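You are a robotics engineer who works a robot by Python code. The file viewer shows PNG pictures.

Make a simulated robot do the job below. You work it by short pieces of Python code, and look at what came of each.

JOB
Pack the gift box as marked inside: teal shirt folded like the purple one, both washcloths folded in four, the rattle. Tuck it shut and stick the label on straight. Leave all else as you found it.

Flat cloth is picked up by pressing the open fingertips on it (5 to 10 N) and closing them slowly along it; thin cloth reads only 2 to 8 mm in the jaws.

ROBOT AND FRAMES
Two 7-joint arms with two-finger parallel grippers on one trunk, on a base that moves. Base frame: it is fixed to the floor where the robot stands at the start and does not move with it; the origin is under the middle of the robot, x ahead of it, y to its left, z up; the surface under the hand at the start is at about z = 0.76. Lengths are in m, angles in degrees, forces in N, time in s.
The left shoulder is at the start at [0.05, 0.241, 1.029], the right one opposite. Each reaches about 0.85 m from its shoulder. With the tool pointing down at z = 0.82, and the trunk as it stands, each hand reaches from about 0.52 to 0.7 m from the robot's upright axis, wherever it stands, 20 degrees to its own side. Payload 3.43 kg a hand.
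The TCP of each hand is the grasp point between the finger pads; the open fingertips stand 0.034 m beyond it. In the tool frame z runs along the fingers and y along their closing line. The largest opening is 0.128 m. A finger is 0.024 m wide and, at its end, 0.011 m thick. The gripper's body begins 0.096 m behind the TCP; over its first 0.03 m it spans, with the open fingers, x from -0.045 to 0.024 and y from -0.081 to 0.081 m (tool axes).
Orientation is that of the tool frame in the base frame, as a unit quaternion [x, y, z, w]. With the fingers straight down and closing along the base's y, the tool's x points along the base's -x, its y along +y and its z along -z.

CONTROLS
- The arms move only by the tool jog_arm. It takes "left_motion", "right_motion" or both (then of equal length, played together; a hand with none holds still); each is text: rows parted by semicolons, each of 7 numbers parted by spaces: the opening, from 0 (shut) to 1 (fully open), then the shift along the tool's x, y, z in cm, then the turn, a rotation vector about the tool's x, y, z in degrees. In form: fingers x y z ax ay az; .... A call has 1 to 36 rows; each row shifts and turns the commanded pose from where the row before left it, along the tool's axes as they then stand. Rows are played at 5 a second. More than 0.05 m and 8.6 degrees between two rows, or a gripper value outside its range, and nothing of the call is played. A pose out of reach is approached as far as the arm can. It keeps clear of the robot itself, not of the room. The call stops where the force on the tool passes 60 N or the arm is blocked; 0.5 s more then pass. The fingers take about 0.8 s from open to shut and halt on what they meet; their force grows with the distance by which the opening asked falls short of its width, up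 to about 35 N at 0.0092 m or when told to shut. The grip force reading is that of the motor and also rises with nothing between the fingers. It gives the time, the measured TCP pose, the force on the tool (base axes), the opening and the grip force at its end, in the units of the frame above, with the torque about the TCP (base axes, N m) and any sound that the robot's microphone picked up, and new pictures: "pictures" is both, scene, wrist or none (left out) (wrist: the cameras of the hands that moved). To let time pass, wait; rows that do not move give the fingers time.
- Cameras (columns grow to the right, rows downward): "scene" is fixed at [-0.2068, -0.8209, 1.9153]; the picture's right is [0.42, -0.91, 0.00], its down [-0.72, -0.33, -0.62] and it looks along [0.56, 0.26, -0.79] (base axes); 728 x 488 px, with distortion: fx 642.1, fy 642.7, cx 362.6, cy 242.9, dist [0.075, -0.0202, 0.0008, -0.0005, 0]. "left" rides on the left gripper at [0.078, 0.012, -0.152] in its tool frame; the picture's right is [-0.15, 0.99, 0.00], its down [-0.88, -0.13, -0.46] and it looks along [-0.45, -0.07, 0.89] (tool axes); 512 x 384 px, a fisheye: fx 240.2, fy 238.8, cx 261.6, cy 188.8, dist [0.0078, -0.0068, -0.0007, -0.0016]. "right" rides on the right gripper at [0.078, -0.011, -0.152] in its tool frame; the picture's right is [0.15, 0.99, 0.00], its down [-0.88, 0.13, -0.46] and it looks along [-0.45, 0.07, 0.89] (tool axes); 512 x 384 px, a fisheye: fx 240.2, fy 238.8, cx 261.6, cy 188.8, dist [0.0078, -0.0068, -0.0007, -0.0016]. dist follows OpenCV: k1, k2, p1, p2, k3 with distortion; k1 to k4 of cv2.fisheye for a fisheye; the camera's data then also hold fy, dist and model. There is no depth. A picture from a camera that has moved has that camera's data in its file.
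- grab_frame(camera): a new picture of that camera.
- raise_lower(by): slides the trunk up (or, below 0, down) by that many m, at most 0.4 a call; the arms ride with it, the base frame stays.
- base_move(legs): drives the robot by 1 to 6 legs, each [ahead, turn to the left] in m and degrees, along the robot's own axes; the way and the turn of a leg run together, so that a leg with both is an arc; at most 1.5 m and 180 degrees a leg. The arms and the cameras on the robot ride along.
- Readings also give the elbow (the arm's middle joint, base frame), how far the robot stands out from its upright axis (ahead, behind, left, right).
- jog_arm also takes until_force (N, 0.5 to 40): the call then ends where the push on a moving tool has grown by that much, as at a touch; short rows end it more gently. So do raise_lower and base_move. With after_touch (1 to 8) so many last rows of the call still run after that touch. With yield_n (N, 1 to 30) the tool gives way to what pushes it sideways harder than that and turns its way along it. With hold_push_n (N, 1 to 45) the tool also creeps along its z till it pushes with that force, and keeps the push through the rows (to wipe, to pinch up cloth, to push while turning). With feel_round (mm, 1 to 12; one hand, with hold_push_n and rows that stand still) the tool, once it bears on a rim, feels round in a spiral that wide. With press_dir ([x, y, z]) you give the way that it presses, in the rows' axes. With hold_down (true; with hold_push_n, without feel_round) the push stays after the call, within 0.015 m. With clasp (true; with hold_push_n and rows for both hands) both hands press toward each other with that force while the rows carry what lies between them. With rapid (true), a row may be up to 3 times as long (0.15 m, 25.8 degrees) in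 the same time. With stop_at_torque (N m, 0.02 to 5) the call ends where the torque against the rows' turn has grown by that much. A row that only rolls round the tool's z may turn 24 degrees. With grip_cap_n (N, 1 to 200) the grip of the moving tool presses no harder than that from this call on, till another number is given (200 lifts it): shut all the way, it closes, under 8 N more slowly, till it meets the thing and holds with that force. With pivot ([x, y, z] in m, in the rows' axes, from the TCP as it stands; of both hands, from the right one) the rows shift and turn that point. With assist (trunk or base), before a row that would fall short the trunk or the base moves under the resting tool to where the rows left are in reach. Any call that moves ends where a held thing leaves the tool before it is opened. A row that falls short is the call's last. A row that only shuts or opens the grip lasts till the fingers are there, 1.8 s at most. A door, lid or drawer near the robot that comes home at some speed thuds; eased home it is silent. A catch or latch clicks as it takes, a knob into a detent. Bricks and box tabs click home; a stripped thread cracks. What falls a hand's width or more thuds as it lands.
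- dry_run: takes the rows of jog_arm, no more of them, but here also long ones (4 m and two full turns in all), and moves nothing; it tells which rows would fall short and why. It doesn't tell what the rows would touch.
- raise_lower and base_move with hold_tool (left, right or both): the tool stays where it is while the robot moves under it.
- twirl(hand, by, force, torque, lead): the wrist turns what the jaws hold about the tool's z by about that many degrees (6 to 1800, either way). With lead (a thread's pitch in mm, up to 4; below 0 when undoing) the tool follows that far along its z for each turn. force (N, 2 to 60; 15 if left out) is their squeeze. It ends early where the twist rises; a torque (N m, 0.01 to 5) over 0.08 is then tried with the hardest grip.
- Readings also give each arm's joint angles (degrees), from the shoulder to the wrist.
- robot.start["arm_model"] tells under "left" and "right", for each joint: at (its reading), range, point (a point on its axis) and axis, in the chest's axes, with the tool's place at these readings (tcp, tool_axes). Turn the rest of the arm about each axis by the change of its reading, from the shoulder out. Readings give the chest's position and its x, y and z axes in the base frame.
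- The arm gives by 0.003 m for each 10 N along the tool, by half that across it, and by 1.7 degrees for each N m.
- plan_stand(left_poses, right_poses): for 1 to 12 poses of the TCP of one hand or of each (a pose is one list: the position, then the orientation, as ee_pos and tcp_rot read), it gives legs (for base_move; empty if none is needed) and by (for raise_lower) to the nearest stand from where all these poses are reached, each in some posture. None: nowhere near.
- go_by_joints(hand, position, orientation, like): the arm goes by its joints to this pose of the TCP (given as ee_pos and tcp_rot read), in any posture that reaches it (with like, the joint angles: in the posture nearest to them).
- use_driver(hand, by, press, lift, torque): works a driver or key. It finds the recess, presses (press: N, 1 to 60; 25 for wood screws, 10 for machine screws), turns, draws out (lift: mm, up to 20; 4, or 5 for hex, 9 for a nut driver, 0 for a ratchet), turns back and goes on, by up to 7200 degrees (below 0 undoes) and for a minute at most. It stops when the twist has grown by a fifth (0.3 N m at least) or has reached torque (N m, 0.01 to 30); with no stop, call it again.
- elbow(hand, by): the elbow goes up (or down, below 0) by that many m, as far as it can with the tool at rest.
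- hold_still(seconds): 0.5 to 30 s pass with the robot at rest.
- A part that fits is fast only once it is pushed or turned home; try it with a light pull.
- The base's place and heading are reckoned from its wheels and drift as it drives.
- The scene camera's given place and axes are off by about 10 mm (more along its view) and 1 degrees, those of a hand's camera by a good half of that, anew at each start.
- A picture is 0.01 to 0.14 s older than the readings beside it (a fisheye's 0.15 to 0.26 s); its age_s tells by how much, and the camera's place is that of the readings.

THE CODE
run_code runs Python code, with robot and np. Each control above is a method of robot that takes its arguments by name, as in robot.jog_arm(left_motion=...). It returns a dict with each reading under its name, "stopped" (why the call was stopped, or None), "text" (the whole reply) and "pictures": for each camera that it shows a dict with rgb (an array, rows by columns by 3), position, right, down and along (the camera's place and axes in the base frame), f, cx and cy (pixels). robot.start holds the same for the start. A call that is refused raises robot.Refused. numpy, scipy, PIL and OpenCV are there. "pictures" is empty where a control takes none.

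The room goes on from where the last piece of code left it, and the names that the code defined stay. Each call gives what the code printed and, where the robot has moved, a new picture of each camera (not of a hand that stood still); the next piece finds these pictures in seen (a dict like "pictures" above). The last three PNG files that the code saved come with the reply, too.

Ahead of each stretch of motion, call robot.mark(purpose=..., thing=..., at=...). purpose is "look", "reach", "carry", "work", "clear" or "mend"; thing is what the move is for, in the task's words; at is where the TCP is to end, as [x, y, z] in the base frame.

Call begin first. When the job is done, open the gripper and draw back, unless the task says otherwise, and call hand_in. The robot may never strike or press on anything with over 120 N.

Request:
begin()

```text
The code runs in /workdir/runs/start0.
time: 0.0
left_ee_pos: [0.4363, -0.0548, 0.9766]
left_tcp_rot: [-0.001, 1.0, 0.0, 0.0]
left_wrist_force: [0.0, -0.4, 0.3]
left_wrist_torque: [0.03, -0.01, 0.01]
left_opening: 0.1276
left_grasp_force: 0.1
left_joint angles: [109.5, -0.4, -81.6, 70.7, -73.8, 103.8, -105.4]
left_elbow: [0.341, 0.2208, 1.1326]
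right_ee_pos: [0.1697, -0.6031, 0.9277]
right_tcp_rot: [0.0, 1.0, 0.0, -0.001]
right_wrist_force: [0.3, 0.3, -0.6]
right_wrist_torque: [0.02, -0.02, 0.02]
right_opening: 0.1279
right_grasp_force: 0.2
right_joint angles: [55.0, 132.3, -55.3, 104.7, 113.8, -90.9, -20.4]
right_elbow: [-0.1027, -0.4801, 1.1512]
trunk travel left (down, up): [-0.2, 0.201]
robot x, y, heading: [-0.0006, -0.0011, -0.1]
stands out: [0.482, 0.28, 0.292, 0.684]
chest position: [0.0, -0.0004, 1.0284]
chest axes: [[1.0, 0.0, 0.0], [0.0, 1.0, 0.0], [0.0, 0.0, 1.0]]
at 0 s; pictures: scene, right, left
```

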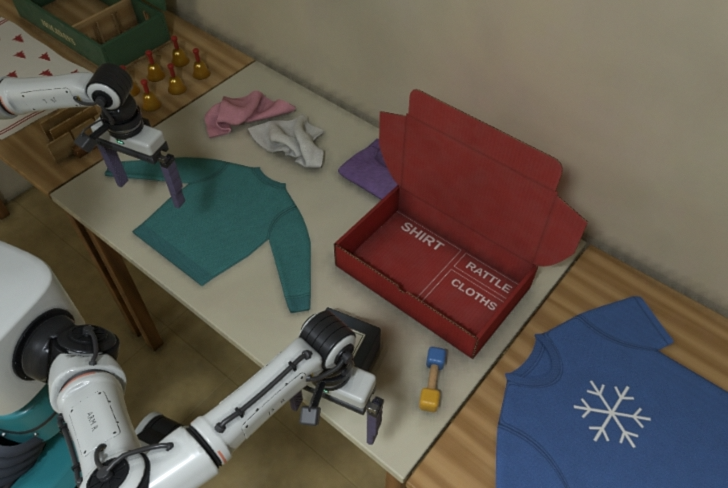

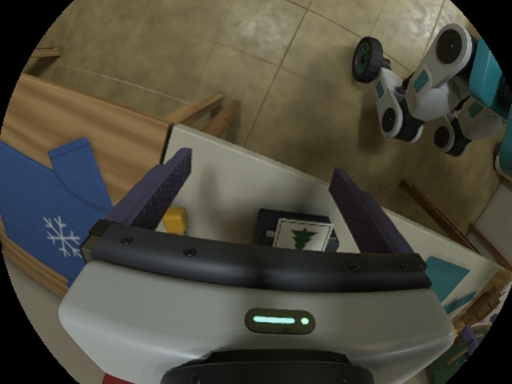

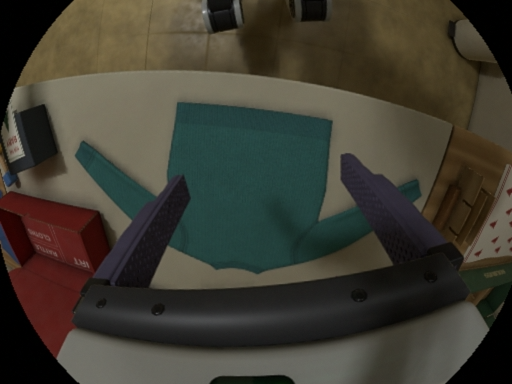

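```python
import numpy as np, cv2, json
from PIL import Image
print(robot.start.keys())
for k,v in robot.start.items():
    if k not in ('pictures','text'): print(k, v)
for c,p in robot.start['pictures'].items():
    print(c, {k:v for k,v in p.items() if k!='rgb'})
def save(name,rgb,box=None,s=2):
    im=Image.fromarray(rgb)
    if box: im=im.crop(box)
    im=im.resize((int(im.width*s),int(im.height*s)),Image.LANCZOS); im.save(name)
P0=robot.start['pictures']
save('s0.png',P0['scene']['rgb'],None,2.5)
save('r0.png',P0['right']['rgb'],None,3)
save('l0.png',P0['left']['rgb'],None,3)
```

```text
dict_keys(['stopped', 'text', 'time', 'left_ee_pos', 'left_tcp_rot', 'left_wrist_force', 'left_wrist_torque', 'left_opening', 'left_grasp_force', 'left_joint angles', 'left_elbow', 'right_ee_pos', 'right_tcp_rot', 'right_wrist_force', 'right_wrist_torque', 'right_opening', 'right_grasp_force', 'right_joint angles', 'right_elbow', 'trunk travel left (down, up)', 'robot x, y, heading', 'stands out', 'chest position', 'chest axes', 'pictures', 'arm_model'])
stopped None
time 0.0
left_ee_pos [0.4363, -0.0548, 0.9766]
left_tcp_rot [-0.001, 1.0, 0.0, 0.0]
left_wrist_force [0.0, -0.4, 0.3]
left_wrist_torque [0.03, -0.01, 0.01]
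left_opening 0.1276
left_grasp_force 0.1
left_joint angles [109.5, -0.4, -81.6, 70.7, -73.8, 103.8, -105.4]
left_elbow [0.341, 0.2208, 1.1326]
right_ee_pos [0.1697, -0.6031, 0.9277]
right_tcp_rot [0.0, 1.0, 0.0, -0.001]
right_wrist_force [0.3, 0.3, -0.6]
right_wrist_torque [0.02, -0.02, 0.02]
right_opening 0.1279
right_grasp_force 0.2
right_joint angles [55.0, 132.3, -55.3, 104.7, 113.8, -90.9, -20.4]
right_elbow [-0.1027, -0.4801, 1.1512]
trunk travel left (down, up) [-0.2, 0.201]
robot x, y, heading [-0.0006, -0.0011, -0.1]
stands out [0.482, 0.28, 0.292, 0.684]
chest position [0.0, -0.0004, 1.0284]
chest axes [[1.0, 0.0, 0.0], [0.0, 1.0, 0.0], [0.0, 0.0, 1.0]]
arm_model {'left': {'at': [109.54, -0.37, -81.58, 70.67, -73.84, 103.8, -105.43], 'range': [[-66.0, 170.0], [-23.0, 147.0], [-147.0, 147.0], [2.0, 144.0], [-164.0, 164.0], [-115.0, 115.0], [-172.0, 172.0]], 'point': [[0.05, 0.1767, 0.0], [0.05, 0.2411, 0.0], [0.1376, 0.2405, 0.0311], [0.341, 0.2193, 0.1064], [0.3842, 0.136, 0.1347], [0.4372, -0.0549, 0.1835], [0.4372, -0.0549, 0.1285]], 'axis': [[0.0, -1.0, 0.0], [-0.3344, 0.0, 0.9424], [-0.9424, 0.0065, -0.3344], [0.3299, -0.1465, -0.9326], [-0.2601, 0.9356, -0.2389], [0.9634, 0.2679, 0.0003], [-0.0004, 0.0003, 1.0]], 'slides': [False, False, False, False, False, False, False], 'tcp': [0.4373, -0.055, -0.0525], 'tool_axes': [[-1.0, -0.0018, -0.0004], [-0.0018, 1.0, -0.0003], [0.0004, -0.0003, -1.0]]}, 'right': {'at': [54.97, 132.34, -55.26, 104.69, 113.82, -90.92, -20.37], 'range': [[-66.0, 170.0], [-23.0, 147.0], [-147.0, 147.0], [2.0, 144.0], [-164.0, 164.0], [-115.0, 115.0], [-172.0, 172.0]], 'point': [[0.05, -0.1768, 0.0], [0.05, -0.2412, 0.0], [-0.0013, -0.3099, 0.036], [-0.1045, -0.4814, 0.1222], [-0.021, -0.5319, 0.1318], [0.1702, -0.6028, 0.1351], [0.1702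, -0.6028, 0.0801]], 'axis': [[0.0, -1.0, 0.0], [-0.574, 0.0, -0.8189], [-0.5516, -0.7391, 0.3866], [0.1268, 0.3838, 0.9147], [0.9374, -0.348, 0.016], [-0.348, -0.9375, 0.0001], [0.0, -0.0001, -1.0]], 'slides': [False, False, False, False, False, False, False], 'tcp': [0.1702, -0.6029, -0.1009], 'tool_axes': [[-1.0, -0.0001, 0.0], [-0.0001, 1.0, -0.0001], [0.0, -0.0001, -1.0]]}}
scene {'position': array([-0.2068, -0.8209,  1.9153]), 'right': array([ 0.4196, -0.9077,  0.    ]), 'down': array([-0.7153, -0.3307, -0.6156]), 'along': array([ 0.5588,  0.2583, -0.788 ]), 'f': 642.1, 'cx': 362.6, 'cy': 242.9, 'fy': 642.7, 'dist': array([ 0.075 , -0.0202,  0.0008, -0.0005,  0.    ]), 'model': 'radial', 'age_s': 0.091}
right {'position': array([ 0.0934, -0.6138,  1.0812]), 'right': array([-0.1459,  0.9893, -0.0012]), 'down': array([0.8805, 0.1304, 0.4558]), 'along': array([ 0.451 ,  0.0655, -0.8901]), 'f': 240.2, 'cx': 261.6, 'cy': 188.8, 'fy': 238.8, 'dist': array([ 0.0078, -0.0068, -0.0007, -0.0016]), 'model': 'fisheye', 'age_s': 0.198}
left {'position': array([ 0.3603, -0.0435,  1.1298]), 'right': array([ 0.1452,  0.9894, -0.0022]), 'down': array([ 0.8808, -0.1282,  0.4559]), 'along': array([ 0.4508, -0.0681, -0.89  ]), 'f': 240.2, 'cx': 261.6, 'cy': 188.8, 'fy': 238.8, 'dist': array([ 0.0078, -0.0068, -0.0007, -0.0016]), 'model': 'fisheye', 'age_s': 0.175}
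at 0 s; pictures: s0.png, r0.png, l0.png
```

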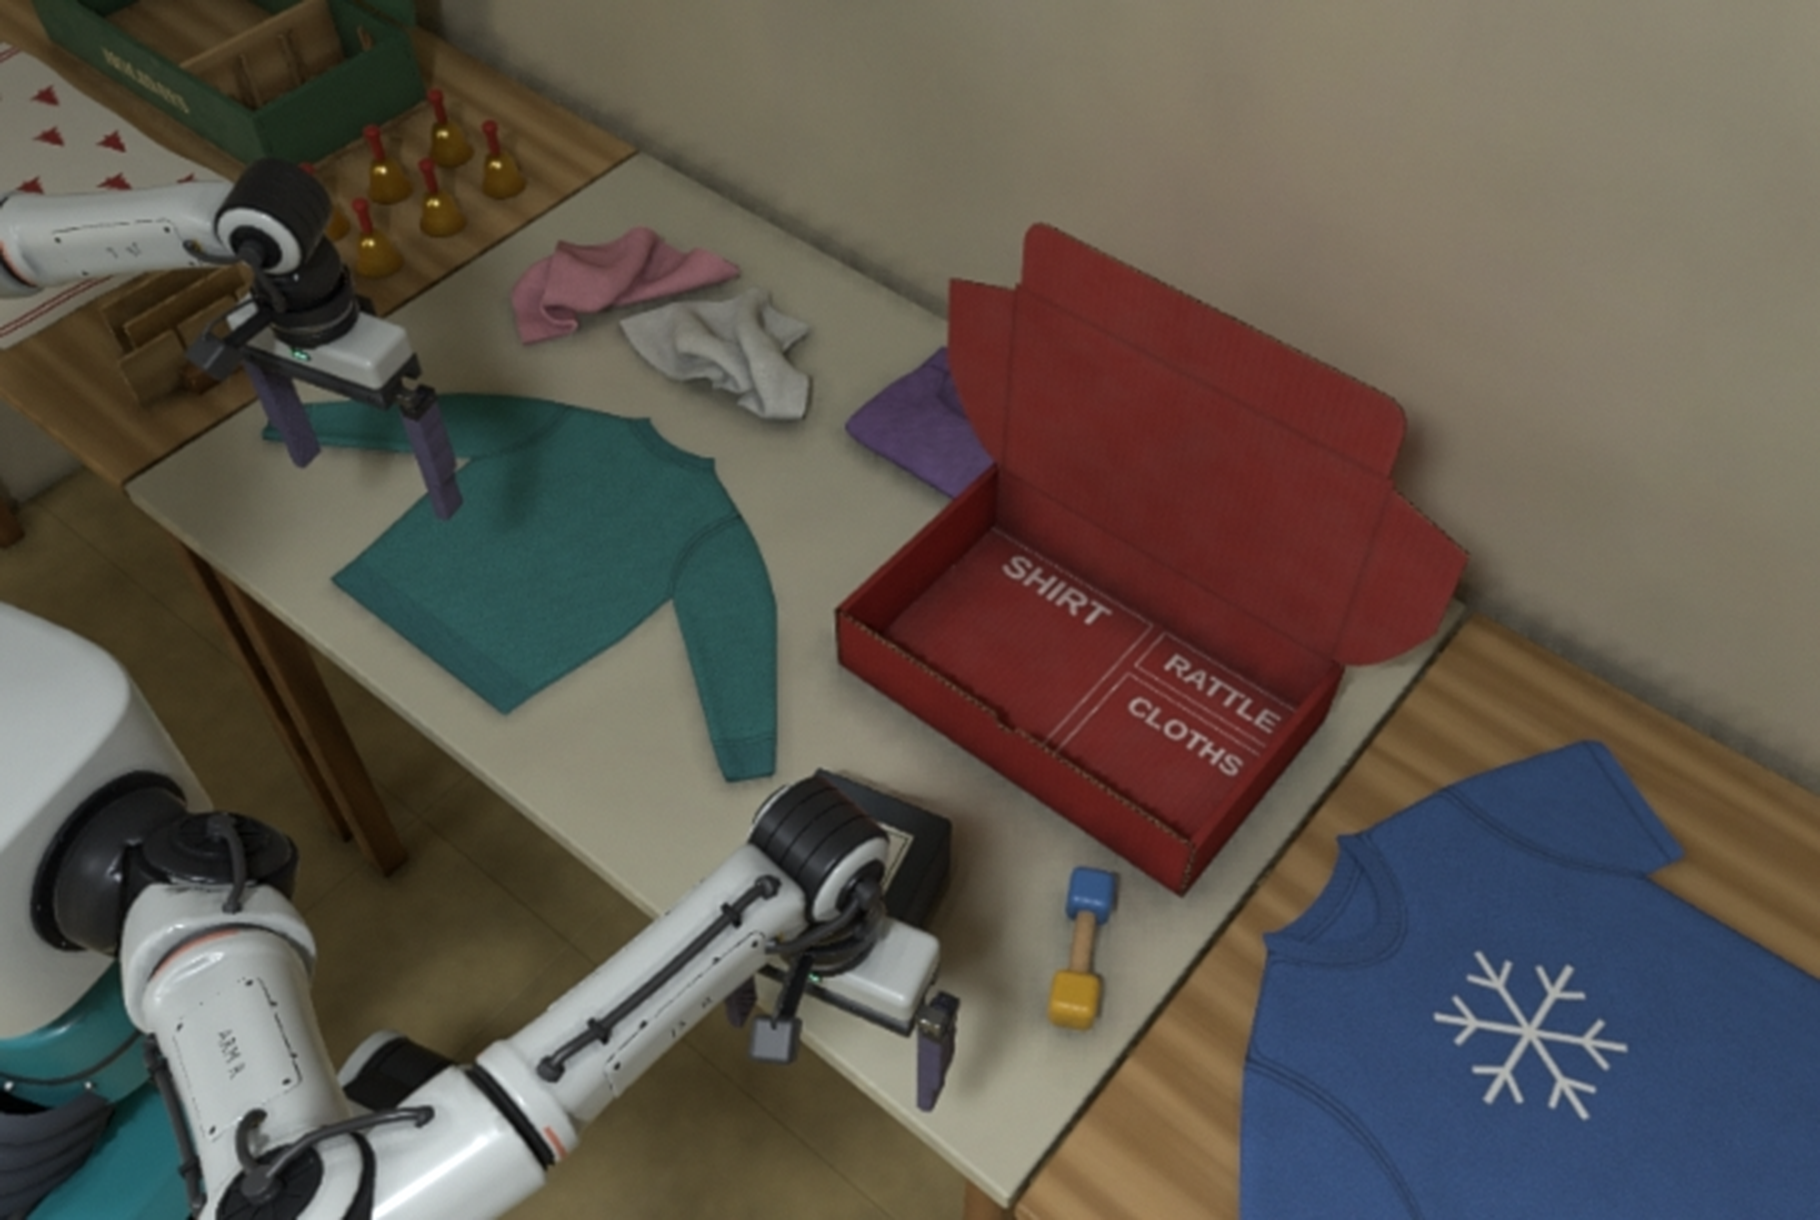

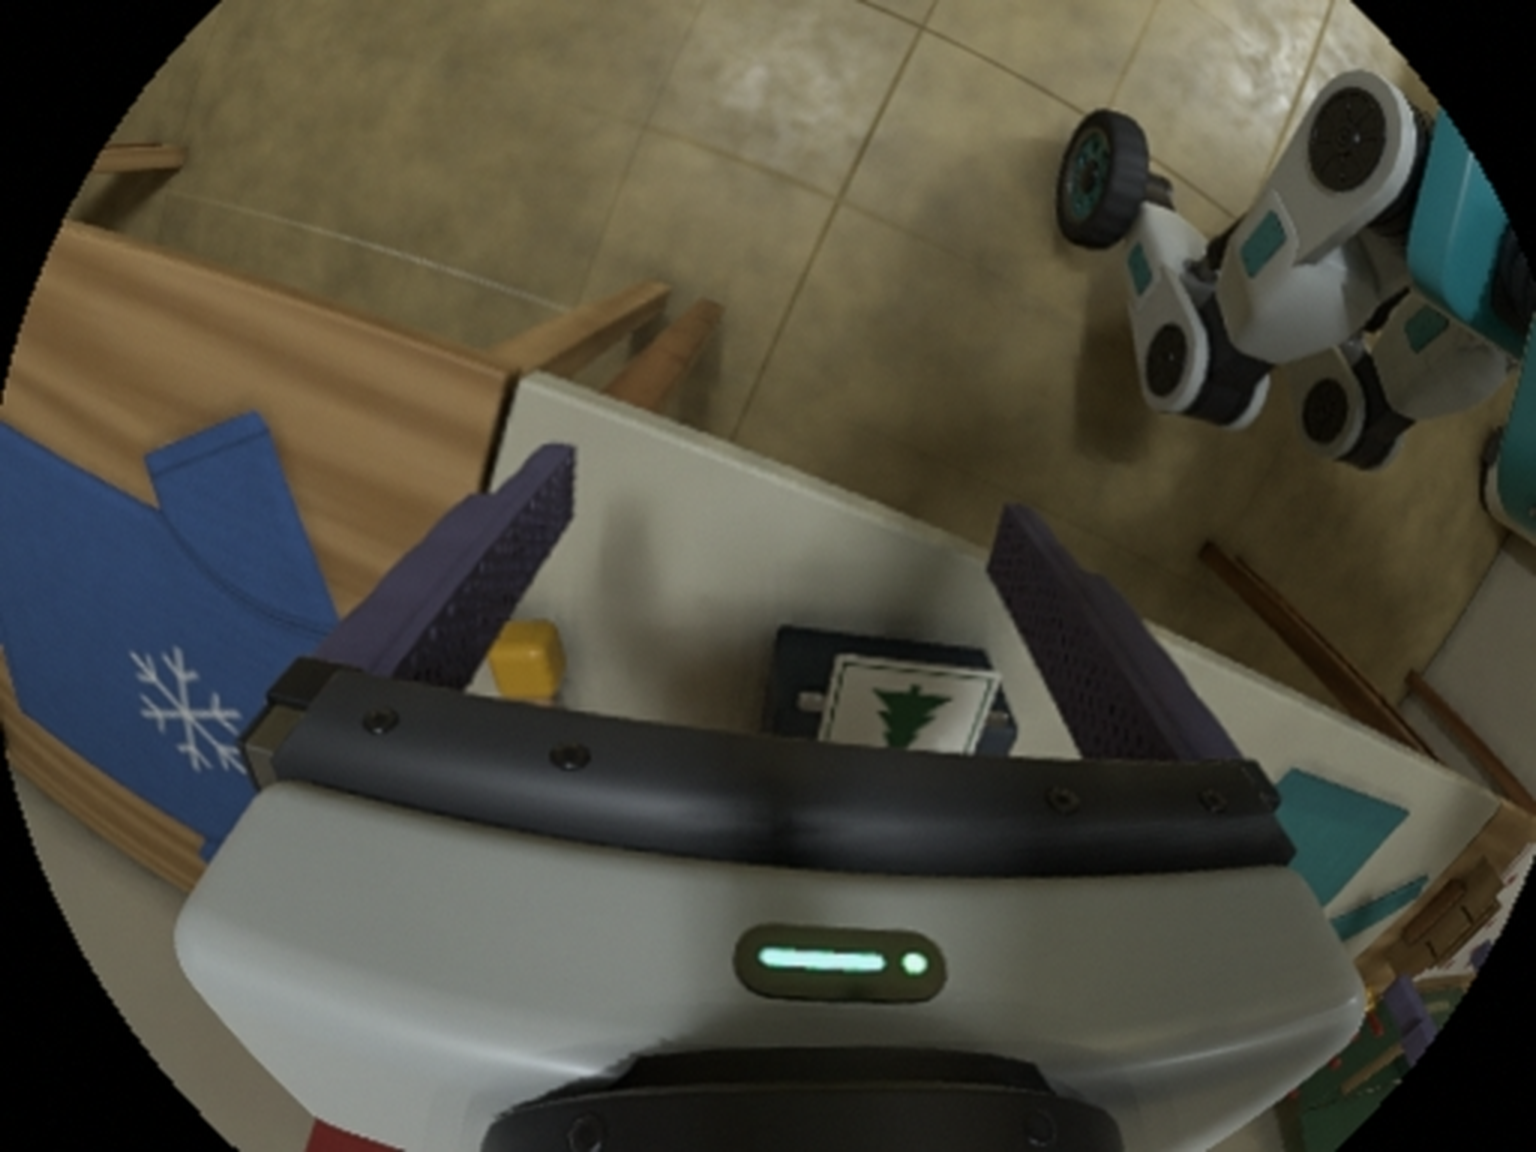

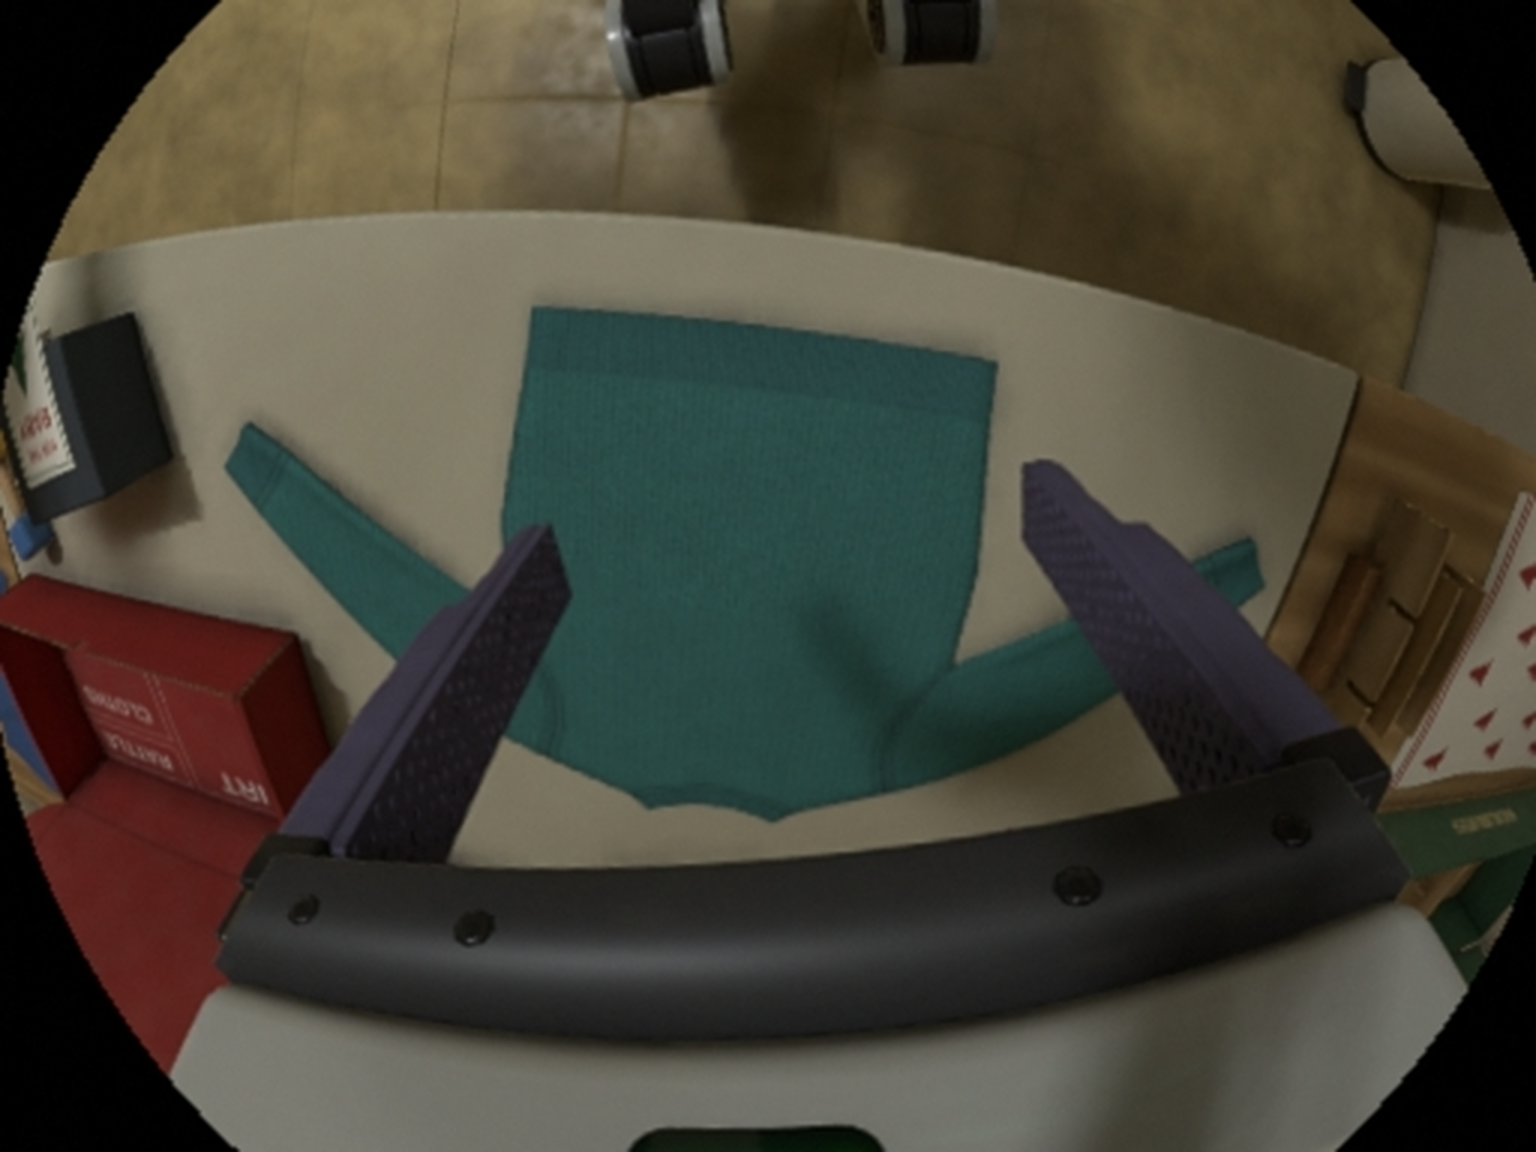

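```python
from scipy.spatial.transform import Rotation as Rot
from PIL import ImageDraw
def camR(p): return np.array([p['right'],p['down'],p['along']],float)
def Kmat(p): return np.array([[p['f'],0,p['cx']],[0,p.get('fy',p['f']),p['cy']],[0,0,1.]])
def proj(p,X):
    X=np.atleast_2d(np.array(X,float)); Xc=(X-np.array(p['position']))@camR(p).T
    d=np.array(p['dist'],float)
    if p['model']=='fisheye':
        r=np.hypot(Xc[:,0],Xc[:,1]); th=np.arctan2(r,Xc[:,2])
        td=th*(1+d[0]*th**2+d[1]*th**4+d[2]*th**6+d[3]*th**8)
        s=td/np.maximum(r,1e-9); x=Xc[:,0]*s; y=Xc[:,1]*s
        x=np.where(th>1.45,1e3,x)
    else:
        a=Xc[:,0]/Xc[:,2]; b=Xc[:,1]/Xc[:,2]; r2=a*a+b*b
        k=1+d[0]*r2+d[1]*r2**2+d[4]*r2**3
        x=a*k+2*d[2]*a*b+d[3]*(r2+2*a*a); y=b*k+d[2]*(r2+2*b*b)+2*d[3]*a*b
    return np.stack([p['f']*x+p['cx'],p['fy']*y+p['cy']],1)
def ray(p,uv):
    uv=np.array(uv,float).reshape(-1,1,2)
    if p['model']=='fisheye':
        x=(uv[:,0,0]-p['cx'])/p['f']; y=(uv[:,0,1]-p['cy'])/p['fy']; td=np.hypot(x,y); th=td.copy(); d=p['dist']
        for i in range(20): th=td/(1+d[0]*th**2+d[1]*th**4+d[2]*th**6+d[3]*th**8)
        s=np.sin(th)/np.maximum(td,1e-9); v=np.stack([x*s,y*s,np.cos(th)],1)
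    else:
        n=cv2.undistortPoints(uv,Kmat(p),np.array(p['dist'],float))[:,0]
        v=np.c_[n,np.ones(len(n))]; v/=np.linalg.norm(v,axis=1)[:,None]
    return v@camR(p)
def onz(p,uv,z=0.76):
    v=ray(p,uv); o=np.array(p['position']); t=(z-o[2])/v[:,2]
    return o+v*t[:,None]
def tri(obs):
    A=np.zeros((3,3)); b=np.zeros(3)
    for p,uv in obs:
        v=ray(p,uv)[0]; M=np.eye(3)-np.outer(v,v); A+=M; b+=M@np.array(p['position'])
    X=np.linalg.solve(A,b)
    return X,[float(np.linalg.norm(proj(p,X)[0]-np.array(uv))) for p,uv in obs]
def ortho(p,xr,yr,z=0.76,res=0.001,name=None,grid=0.05):
    xs=np.arange(xr[1],xr[0],-res); ys=np.arange(yr[1],yr[0],-res)
    Y,X=np.meshgrid(ys,xs)
    uv=proj(p,np.stack([X.ravel(),Y.ravel(),np.full(X.size,z)],1)).astype(np.float32)
    im=cv2.remap(p['rgb'],uv[:,0].reshape(X.shape),uv[:,1].reshape(X.shape),cv2.INTER_CUBIC)
    I=Image.fromarray(im); D=ImageDraw.Draw(I,'RGBA')
    if grid:
        for gx in np.arange(np.ceil(xr[0]/grid)*grid,xr[1],grid):
            r=(xr[1]-gx)/res; D.line([(0,r),(I.width,r)],fill=(255,255,0,70)); D.text((2,r),f'{gx:.2f}',fill=(255,255,0,255))
        for gy in np.arange(np.ceil(yr[0]/grid)*grid,yr[1],grid):
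            c=(yr[1]-gy)/res; D.line([(c,0),(c,I.height)],fill=(255,255,0,70)); D.text((c+2,2),f'{gy:.2f}',fill=(255,255,0,255))
    if name: I.save(name)
    return im
_=ortho(P0['scene'],(0.0,1.05),(-0.85,0.5),name='o1.png')
_=ortho(P0['left'],(0.0,1.05),(-0.85,0.5),name='o2.png')
_=ortho(P0['right'],(0.0,1.05),(-0.85,0.5),name='o3.png')
```

```text
at 0 s; pictures: o1.png, o2.png, o3.png
```

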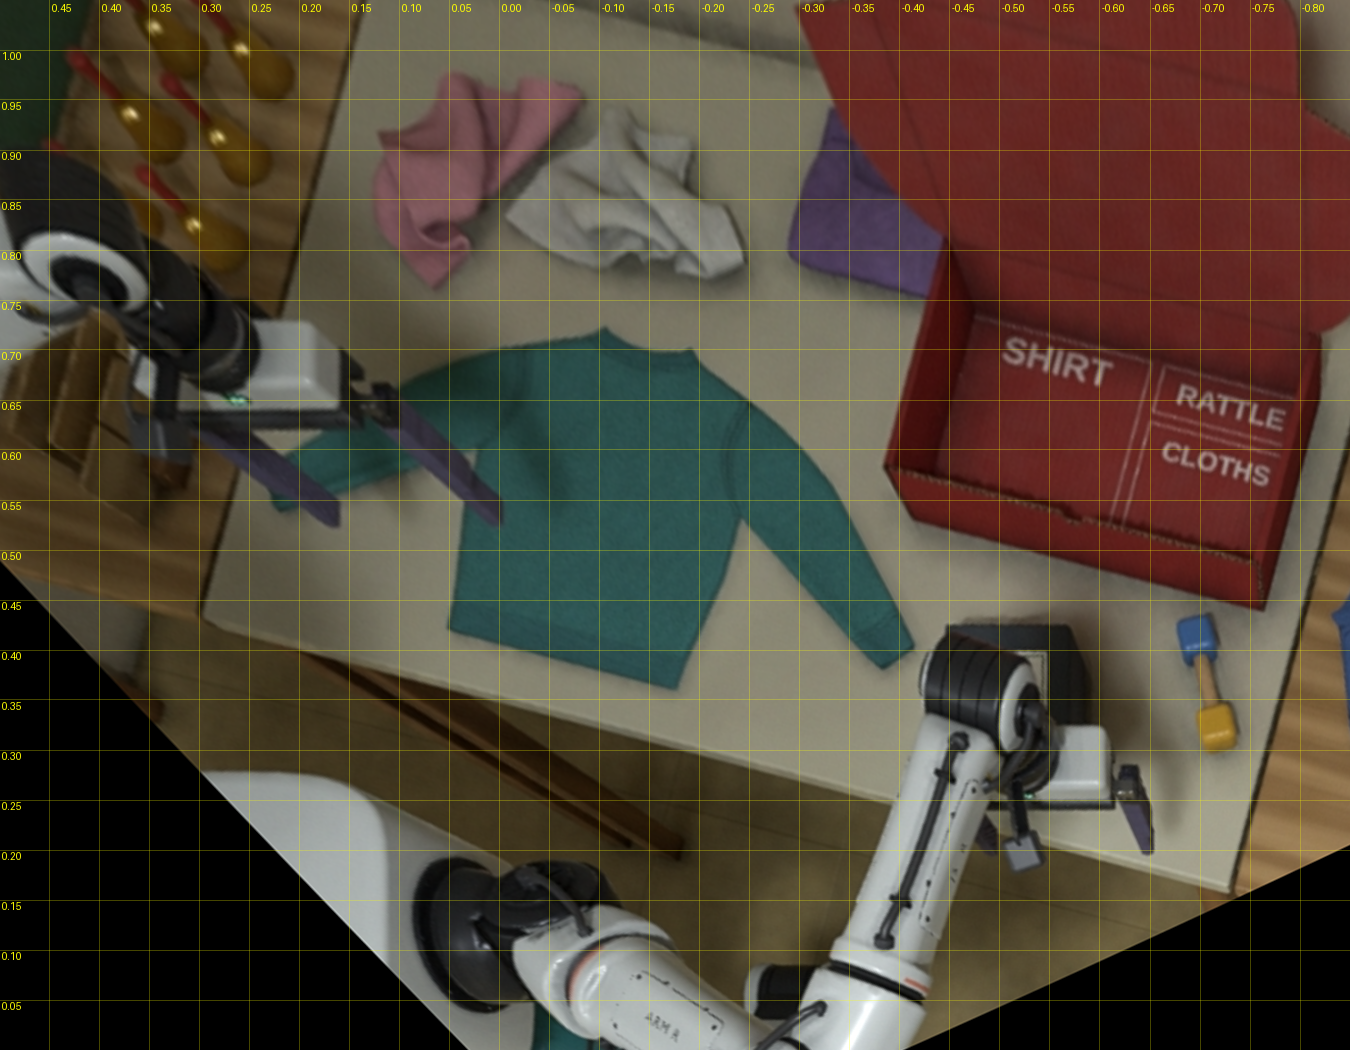

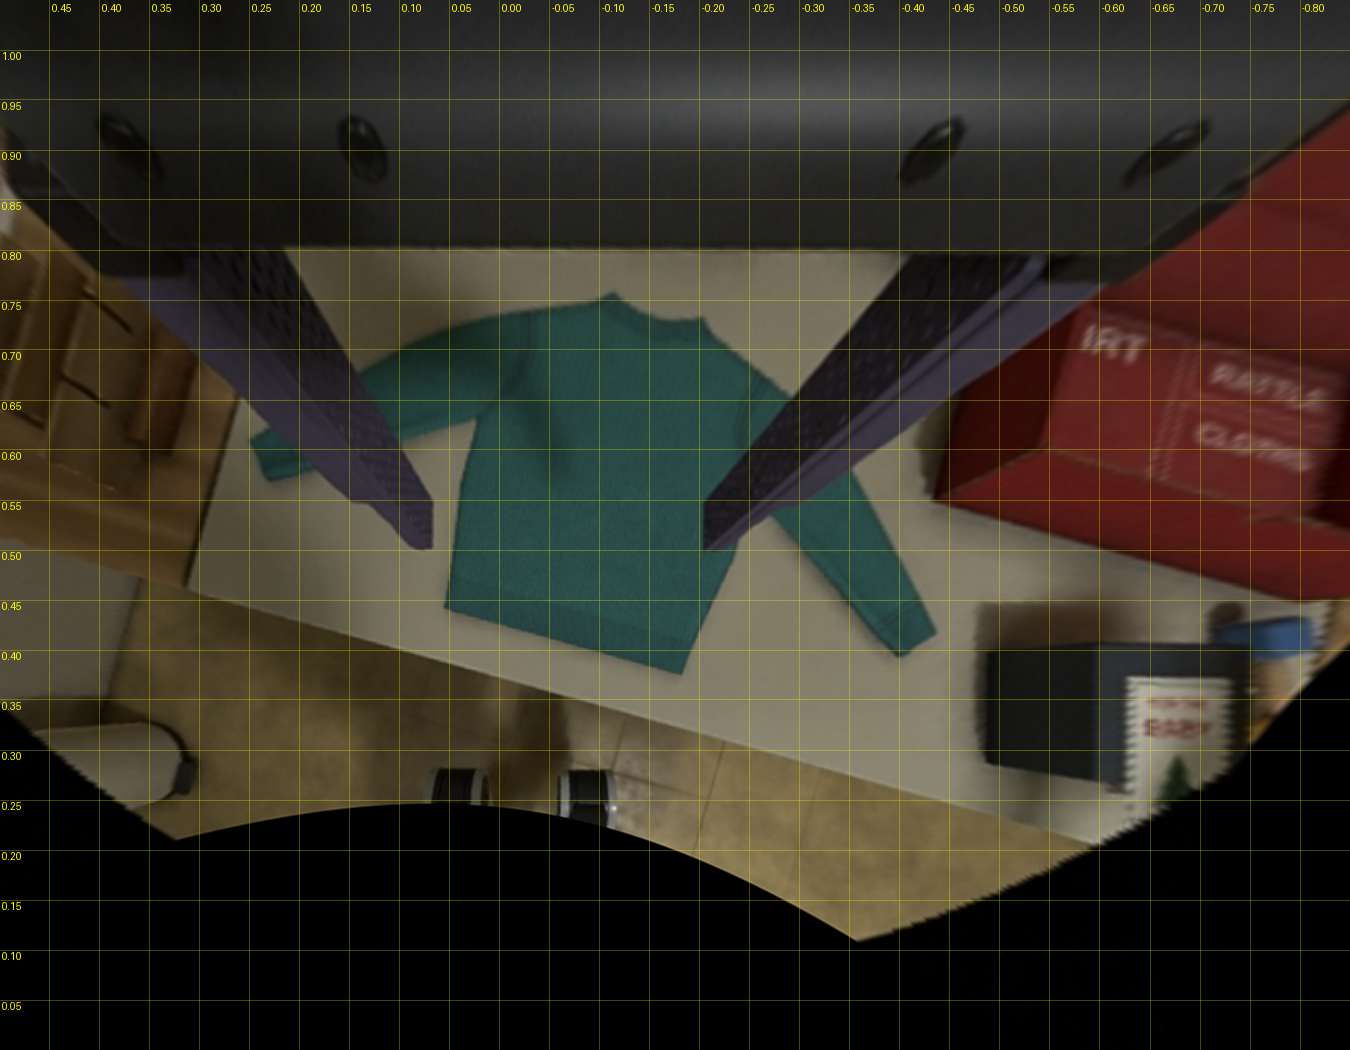

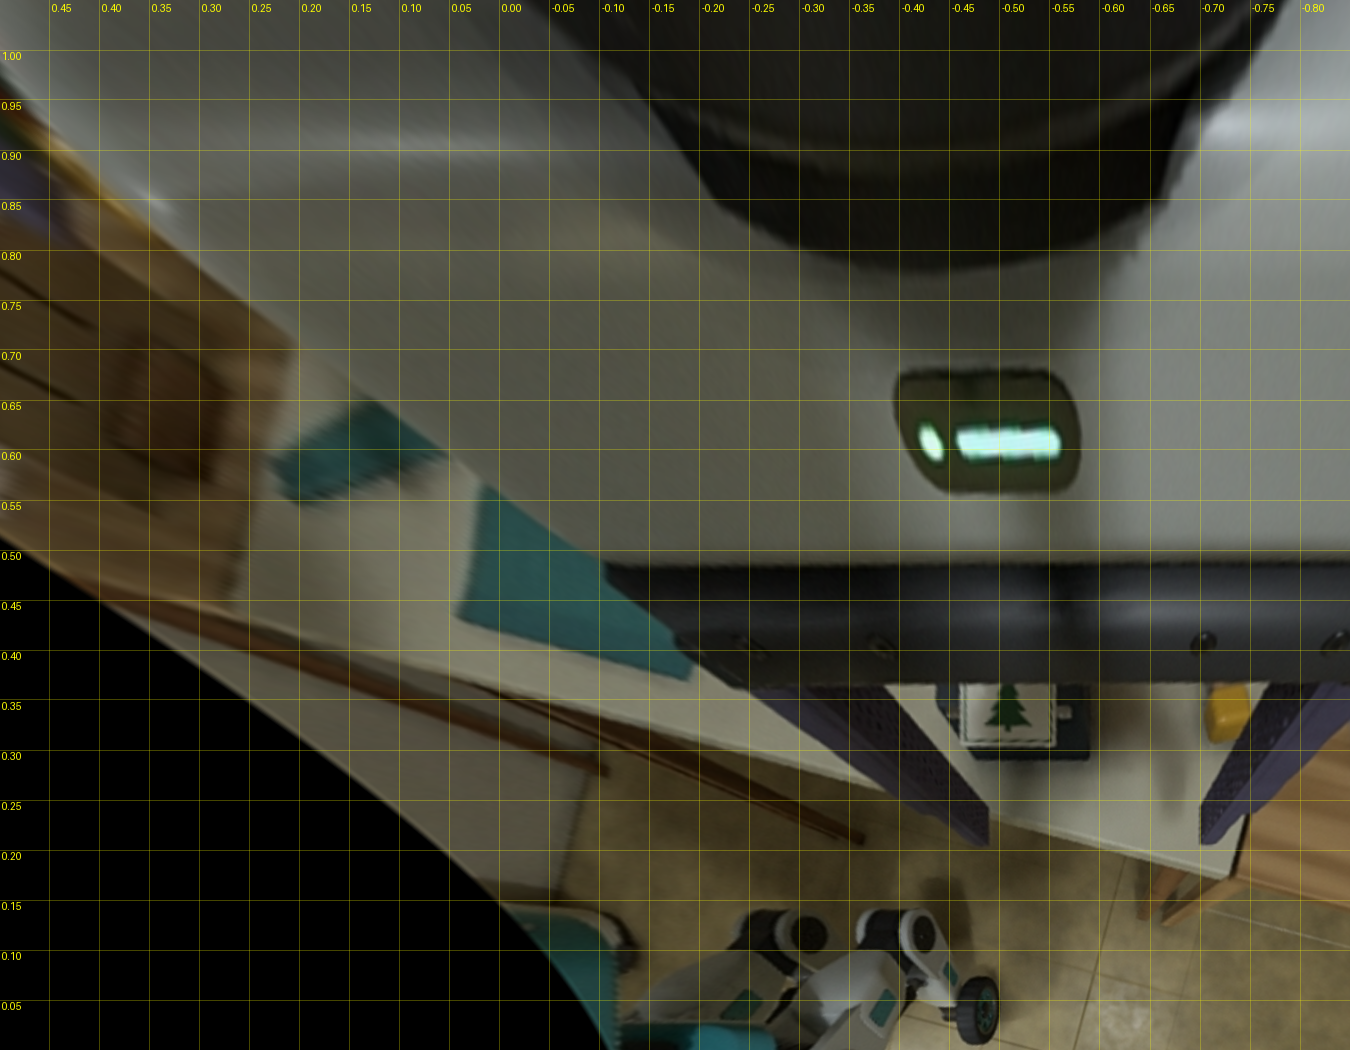

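```python
def avg(cam,n=6):
    ps=[robot.grab_frame(camera=cam)['pictures'][cam] for i in range(n)]
    p=dict(ps[-1]); p['rgb']=np.clip(np.mean([q['rgb'].astype(float) for q in ps],0)+.5,0,255).astype(np.uint8); return p
r=robot.grab_frame(camera='scene'); print({k:v for k,v in r.items() if k!='pictures'})
def zoom(name,rgb,box,s=6,gain=1.0,step=10,pts=None):
    a=np.clip(255*(rgb/255.)**(1/gain),0,255).astype(np.uint8)
    im=Image.fromarray(a).crop(box); im=im.resize((im.width*s,im.height*s),Image.BICUBIC)
    D=ImageDraw.Draw(im,'RGBA')
    if step:
        for u in range(-(-box[0]//step)*step,box[2],step):
            c=(u-box[0]+.5)*s; D.line([(c,0),(c,8)],fill=(255,255,0,255)); D.text((c+2,8),str(u),fill=(255,255,0,255))
            for v in range(-(-box[1]//step)*step,box[3],step):
                rr=(v-box[1]+.5)*s; D.rectangle([c-.5,rr-.5,c+.5,rr+.5],fill=(255,255,0,160))
        for v in range(-(-box[1]//step)*step,box[3],step):
            c=(v-box[1]+.5)*s; D.line([(0,c),(8,c)],fill=(255,255,0,255)); D.text((10,c-5),str(v),fill=(255,255,0,255))
    if pts is not None:
        for u,v in pts:
            c=(u-box[0]+.5)*s; rr=(v-box[1]+.5)*s; D.ellipse([c-3,rr-3,c+3,rr+3],outline=(0,255,255,255))
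    if name: im.save(name)
    return im
S0=P0['scene']
_=zoom('z1.png',S0['rgb'],(190,75,420,215),7,1.3)
_=zoom('z2.png',S0['rgb'],(320,75,600,370),5,1.5)
_=zoom('z3.png',S0['rgb'],(40,120,330,330),5,1.3)
```

```text
{'stopped': None, 'text': 'taken', 'taken': ''}
at 0 s; pictures: z1.png, z2.png, z3.png
```

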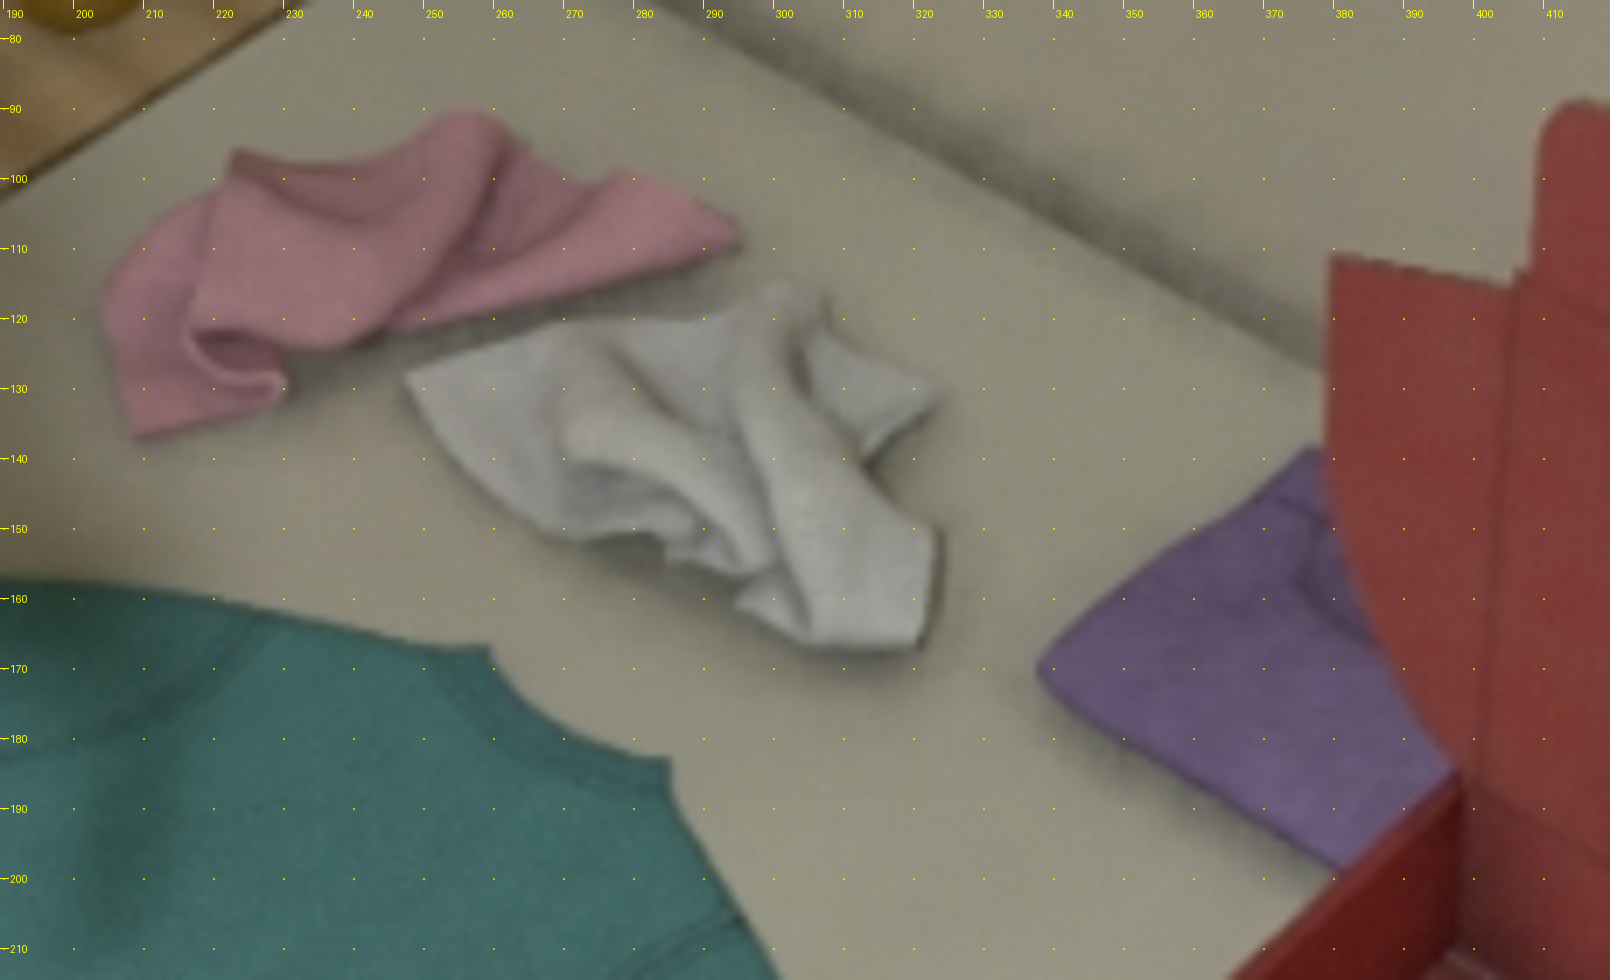

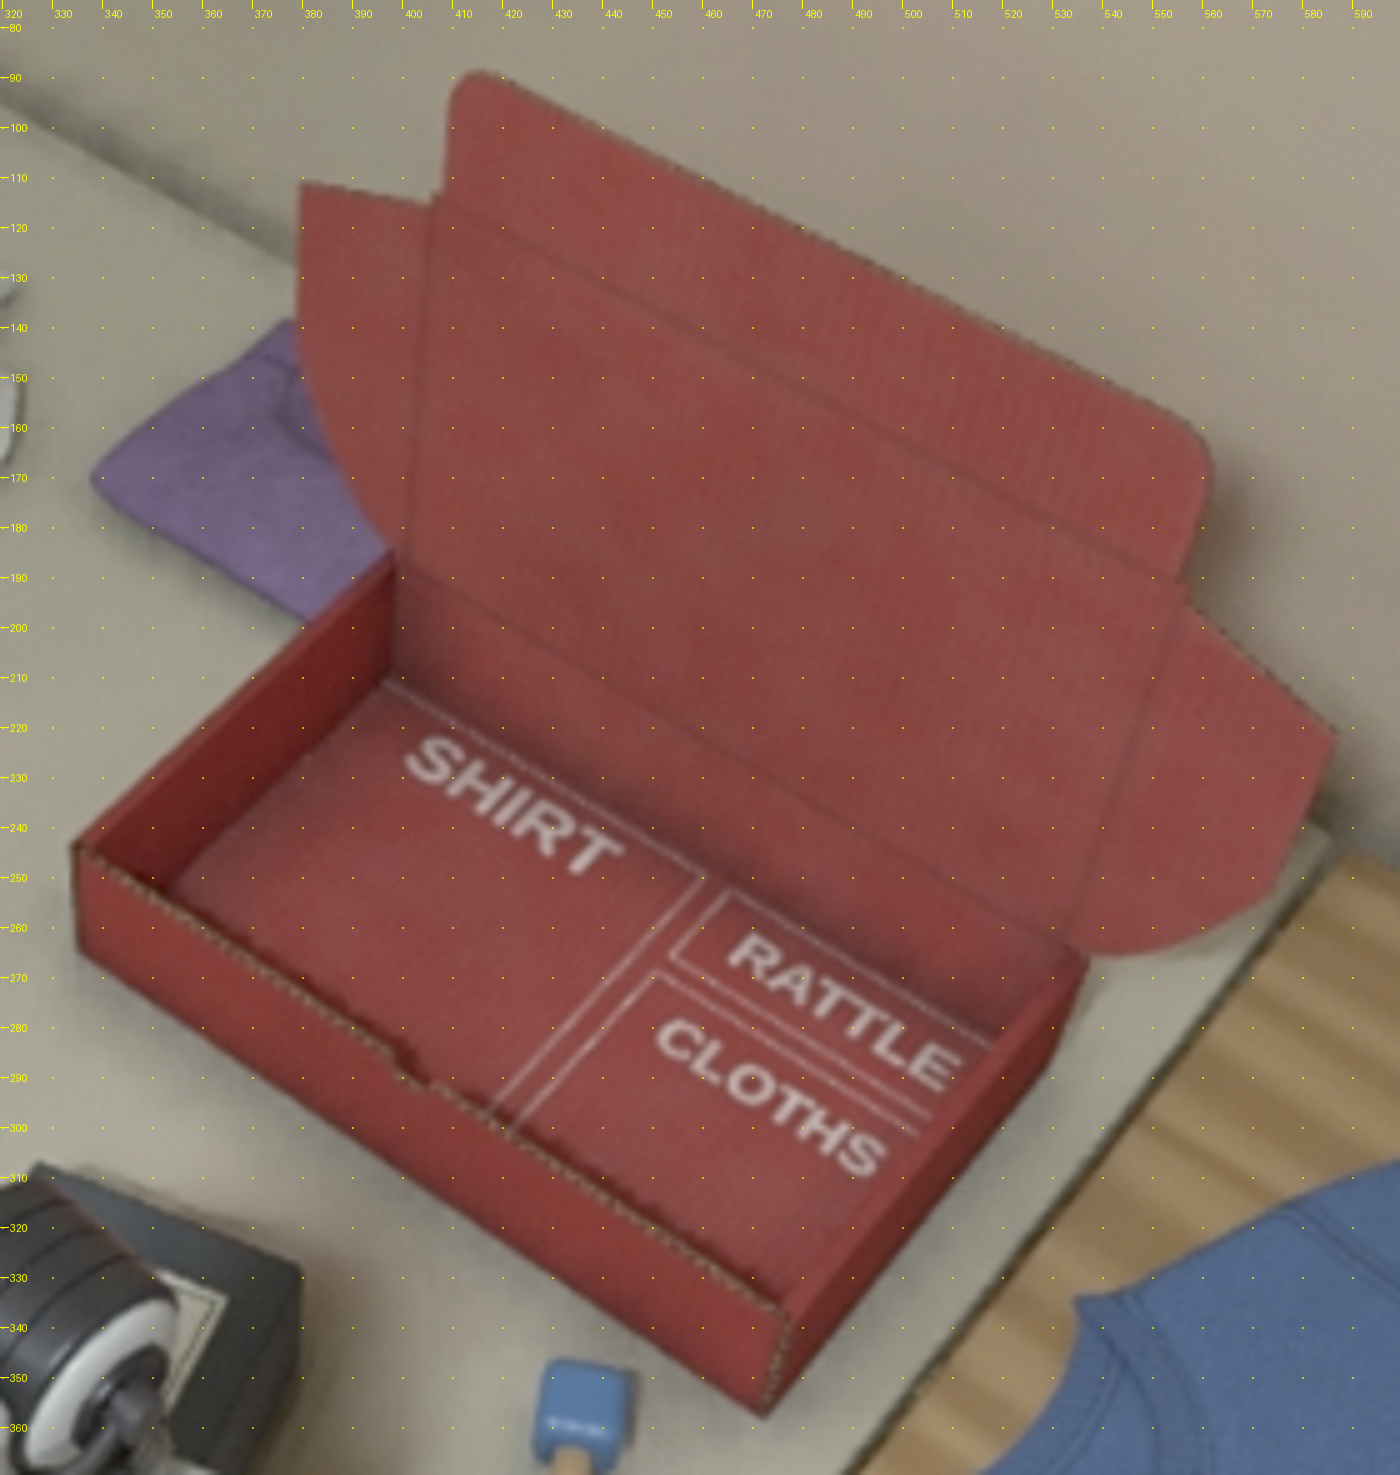

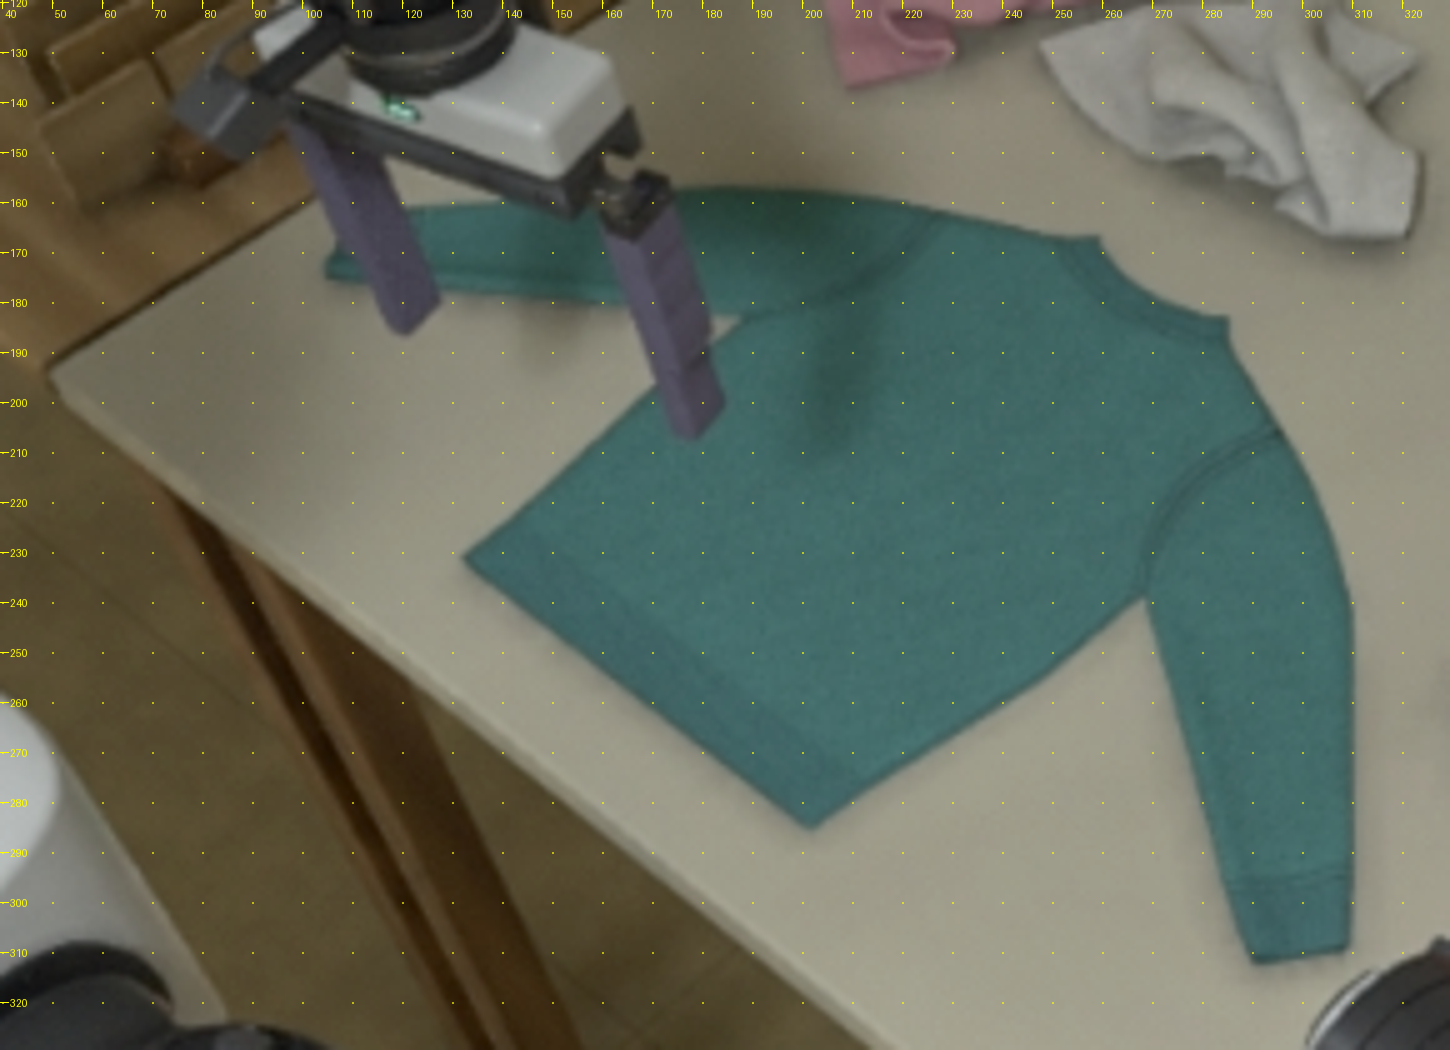

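```python
from scipy.optimize import least_squares
def U(a,b,s): return ((a+.5)/s-.5,(b+.5)/s-.5)
def toolT(r,h): return np.array(r[h+'_ee_pos']),Rot.from_quat(r[h+'_tcp_rot']).as_matrix()
st=robot.start
def fpt(r,h,loc):
    p,R=toolT(r,h); return p+R@np.array(loc)
for h in ('left','right'):
    pts=[fpt(st,h,(x,y,0.034)) for y in (-0.064,0.064) for x in (0.012,-0.012)]
    print(h,(proj(P0[h],pts)*3+1).round(0).tolist())
    pts=[fpt(st,h,(x,y,0.034)) for y in (-0.075,-0.064,0.064,0.075) for x in (0.012,-0.012)]
    print('scene',proj(P0['scene'],pts).round(1).tolist())
a=zoom(None,P0['scene']['rgb'],(90,140,200,220),8,1.5); b=zoom(None,P0['scene']['rgb'],(280,380,400,460),8,1.5)
W=Image.new('RGB',(a.width+b.width,a.height)); W.paste(a,(0,0)); W.paste(b,(a.width,0)); W.save('z1.png')
_=zoom('z2.png',P0['left']['rgb'],(0,80,220,300),6,1.5)
_=zoom('z3.png',P0['right']['rgb'],(150,110,400,270),6,1.5)
```

```text
left [[561.0, 501.0], [582.0, 574.0], [1008.0, 439.0], [1010.0, 517.0]]
scene [[182.1, 202.4], [189.0, 194.4], [177.5, 200.7], [184.4, 192.7], [124.7, 181.1], [132.0, 173.5], [120.3, 179.4], [127.6, 171.8]]
right [[564.0, 439.0], [562.0, 517.0], [1010.0, 501.0], [989.0, 574.0]]
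scene [[377.0, 441.7], [382.9, 428.6], [370.8, 438.9], [376.8, 425.8], [301.1, 407.3], [307.9, 395.1], [295.3, 404.7], [302.2, 392.5]]
at 0 s; pictures: z1.png, z2.png, z3.png
```

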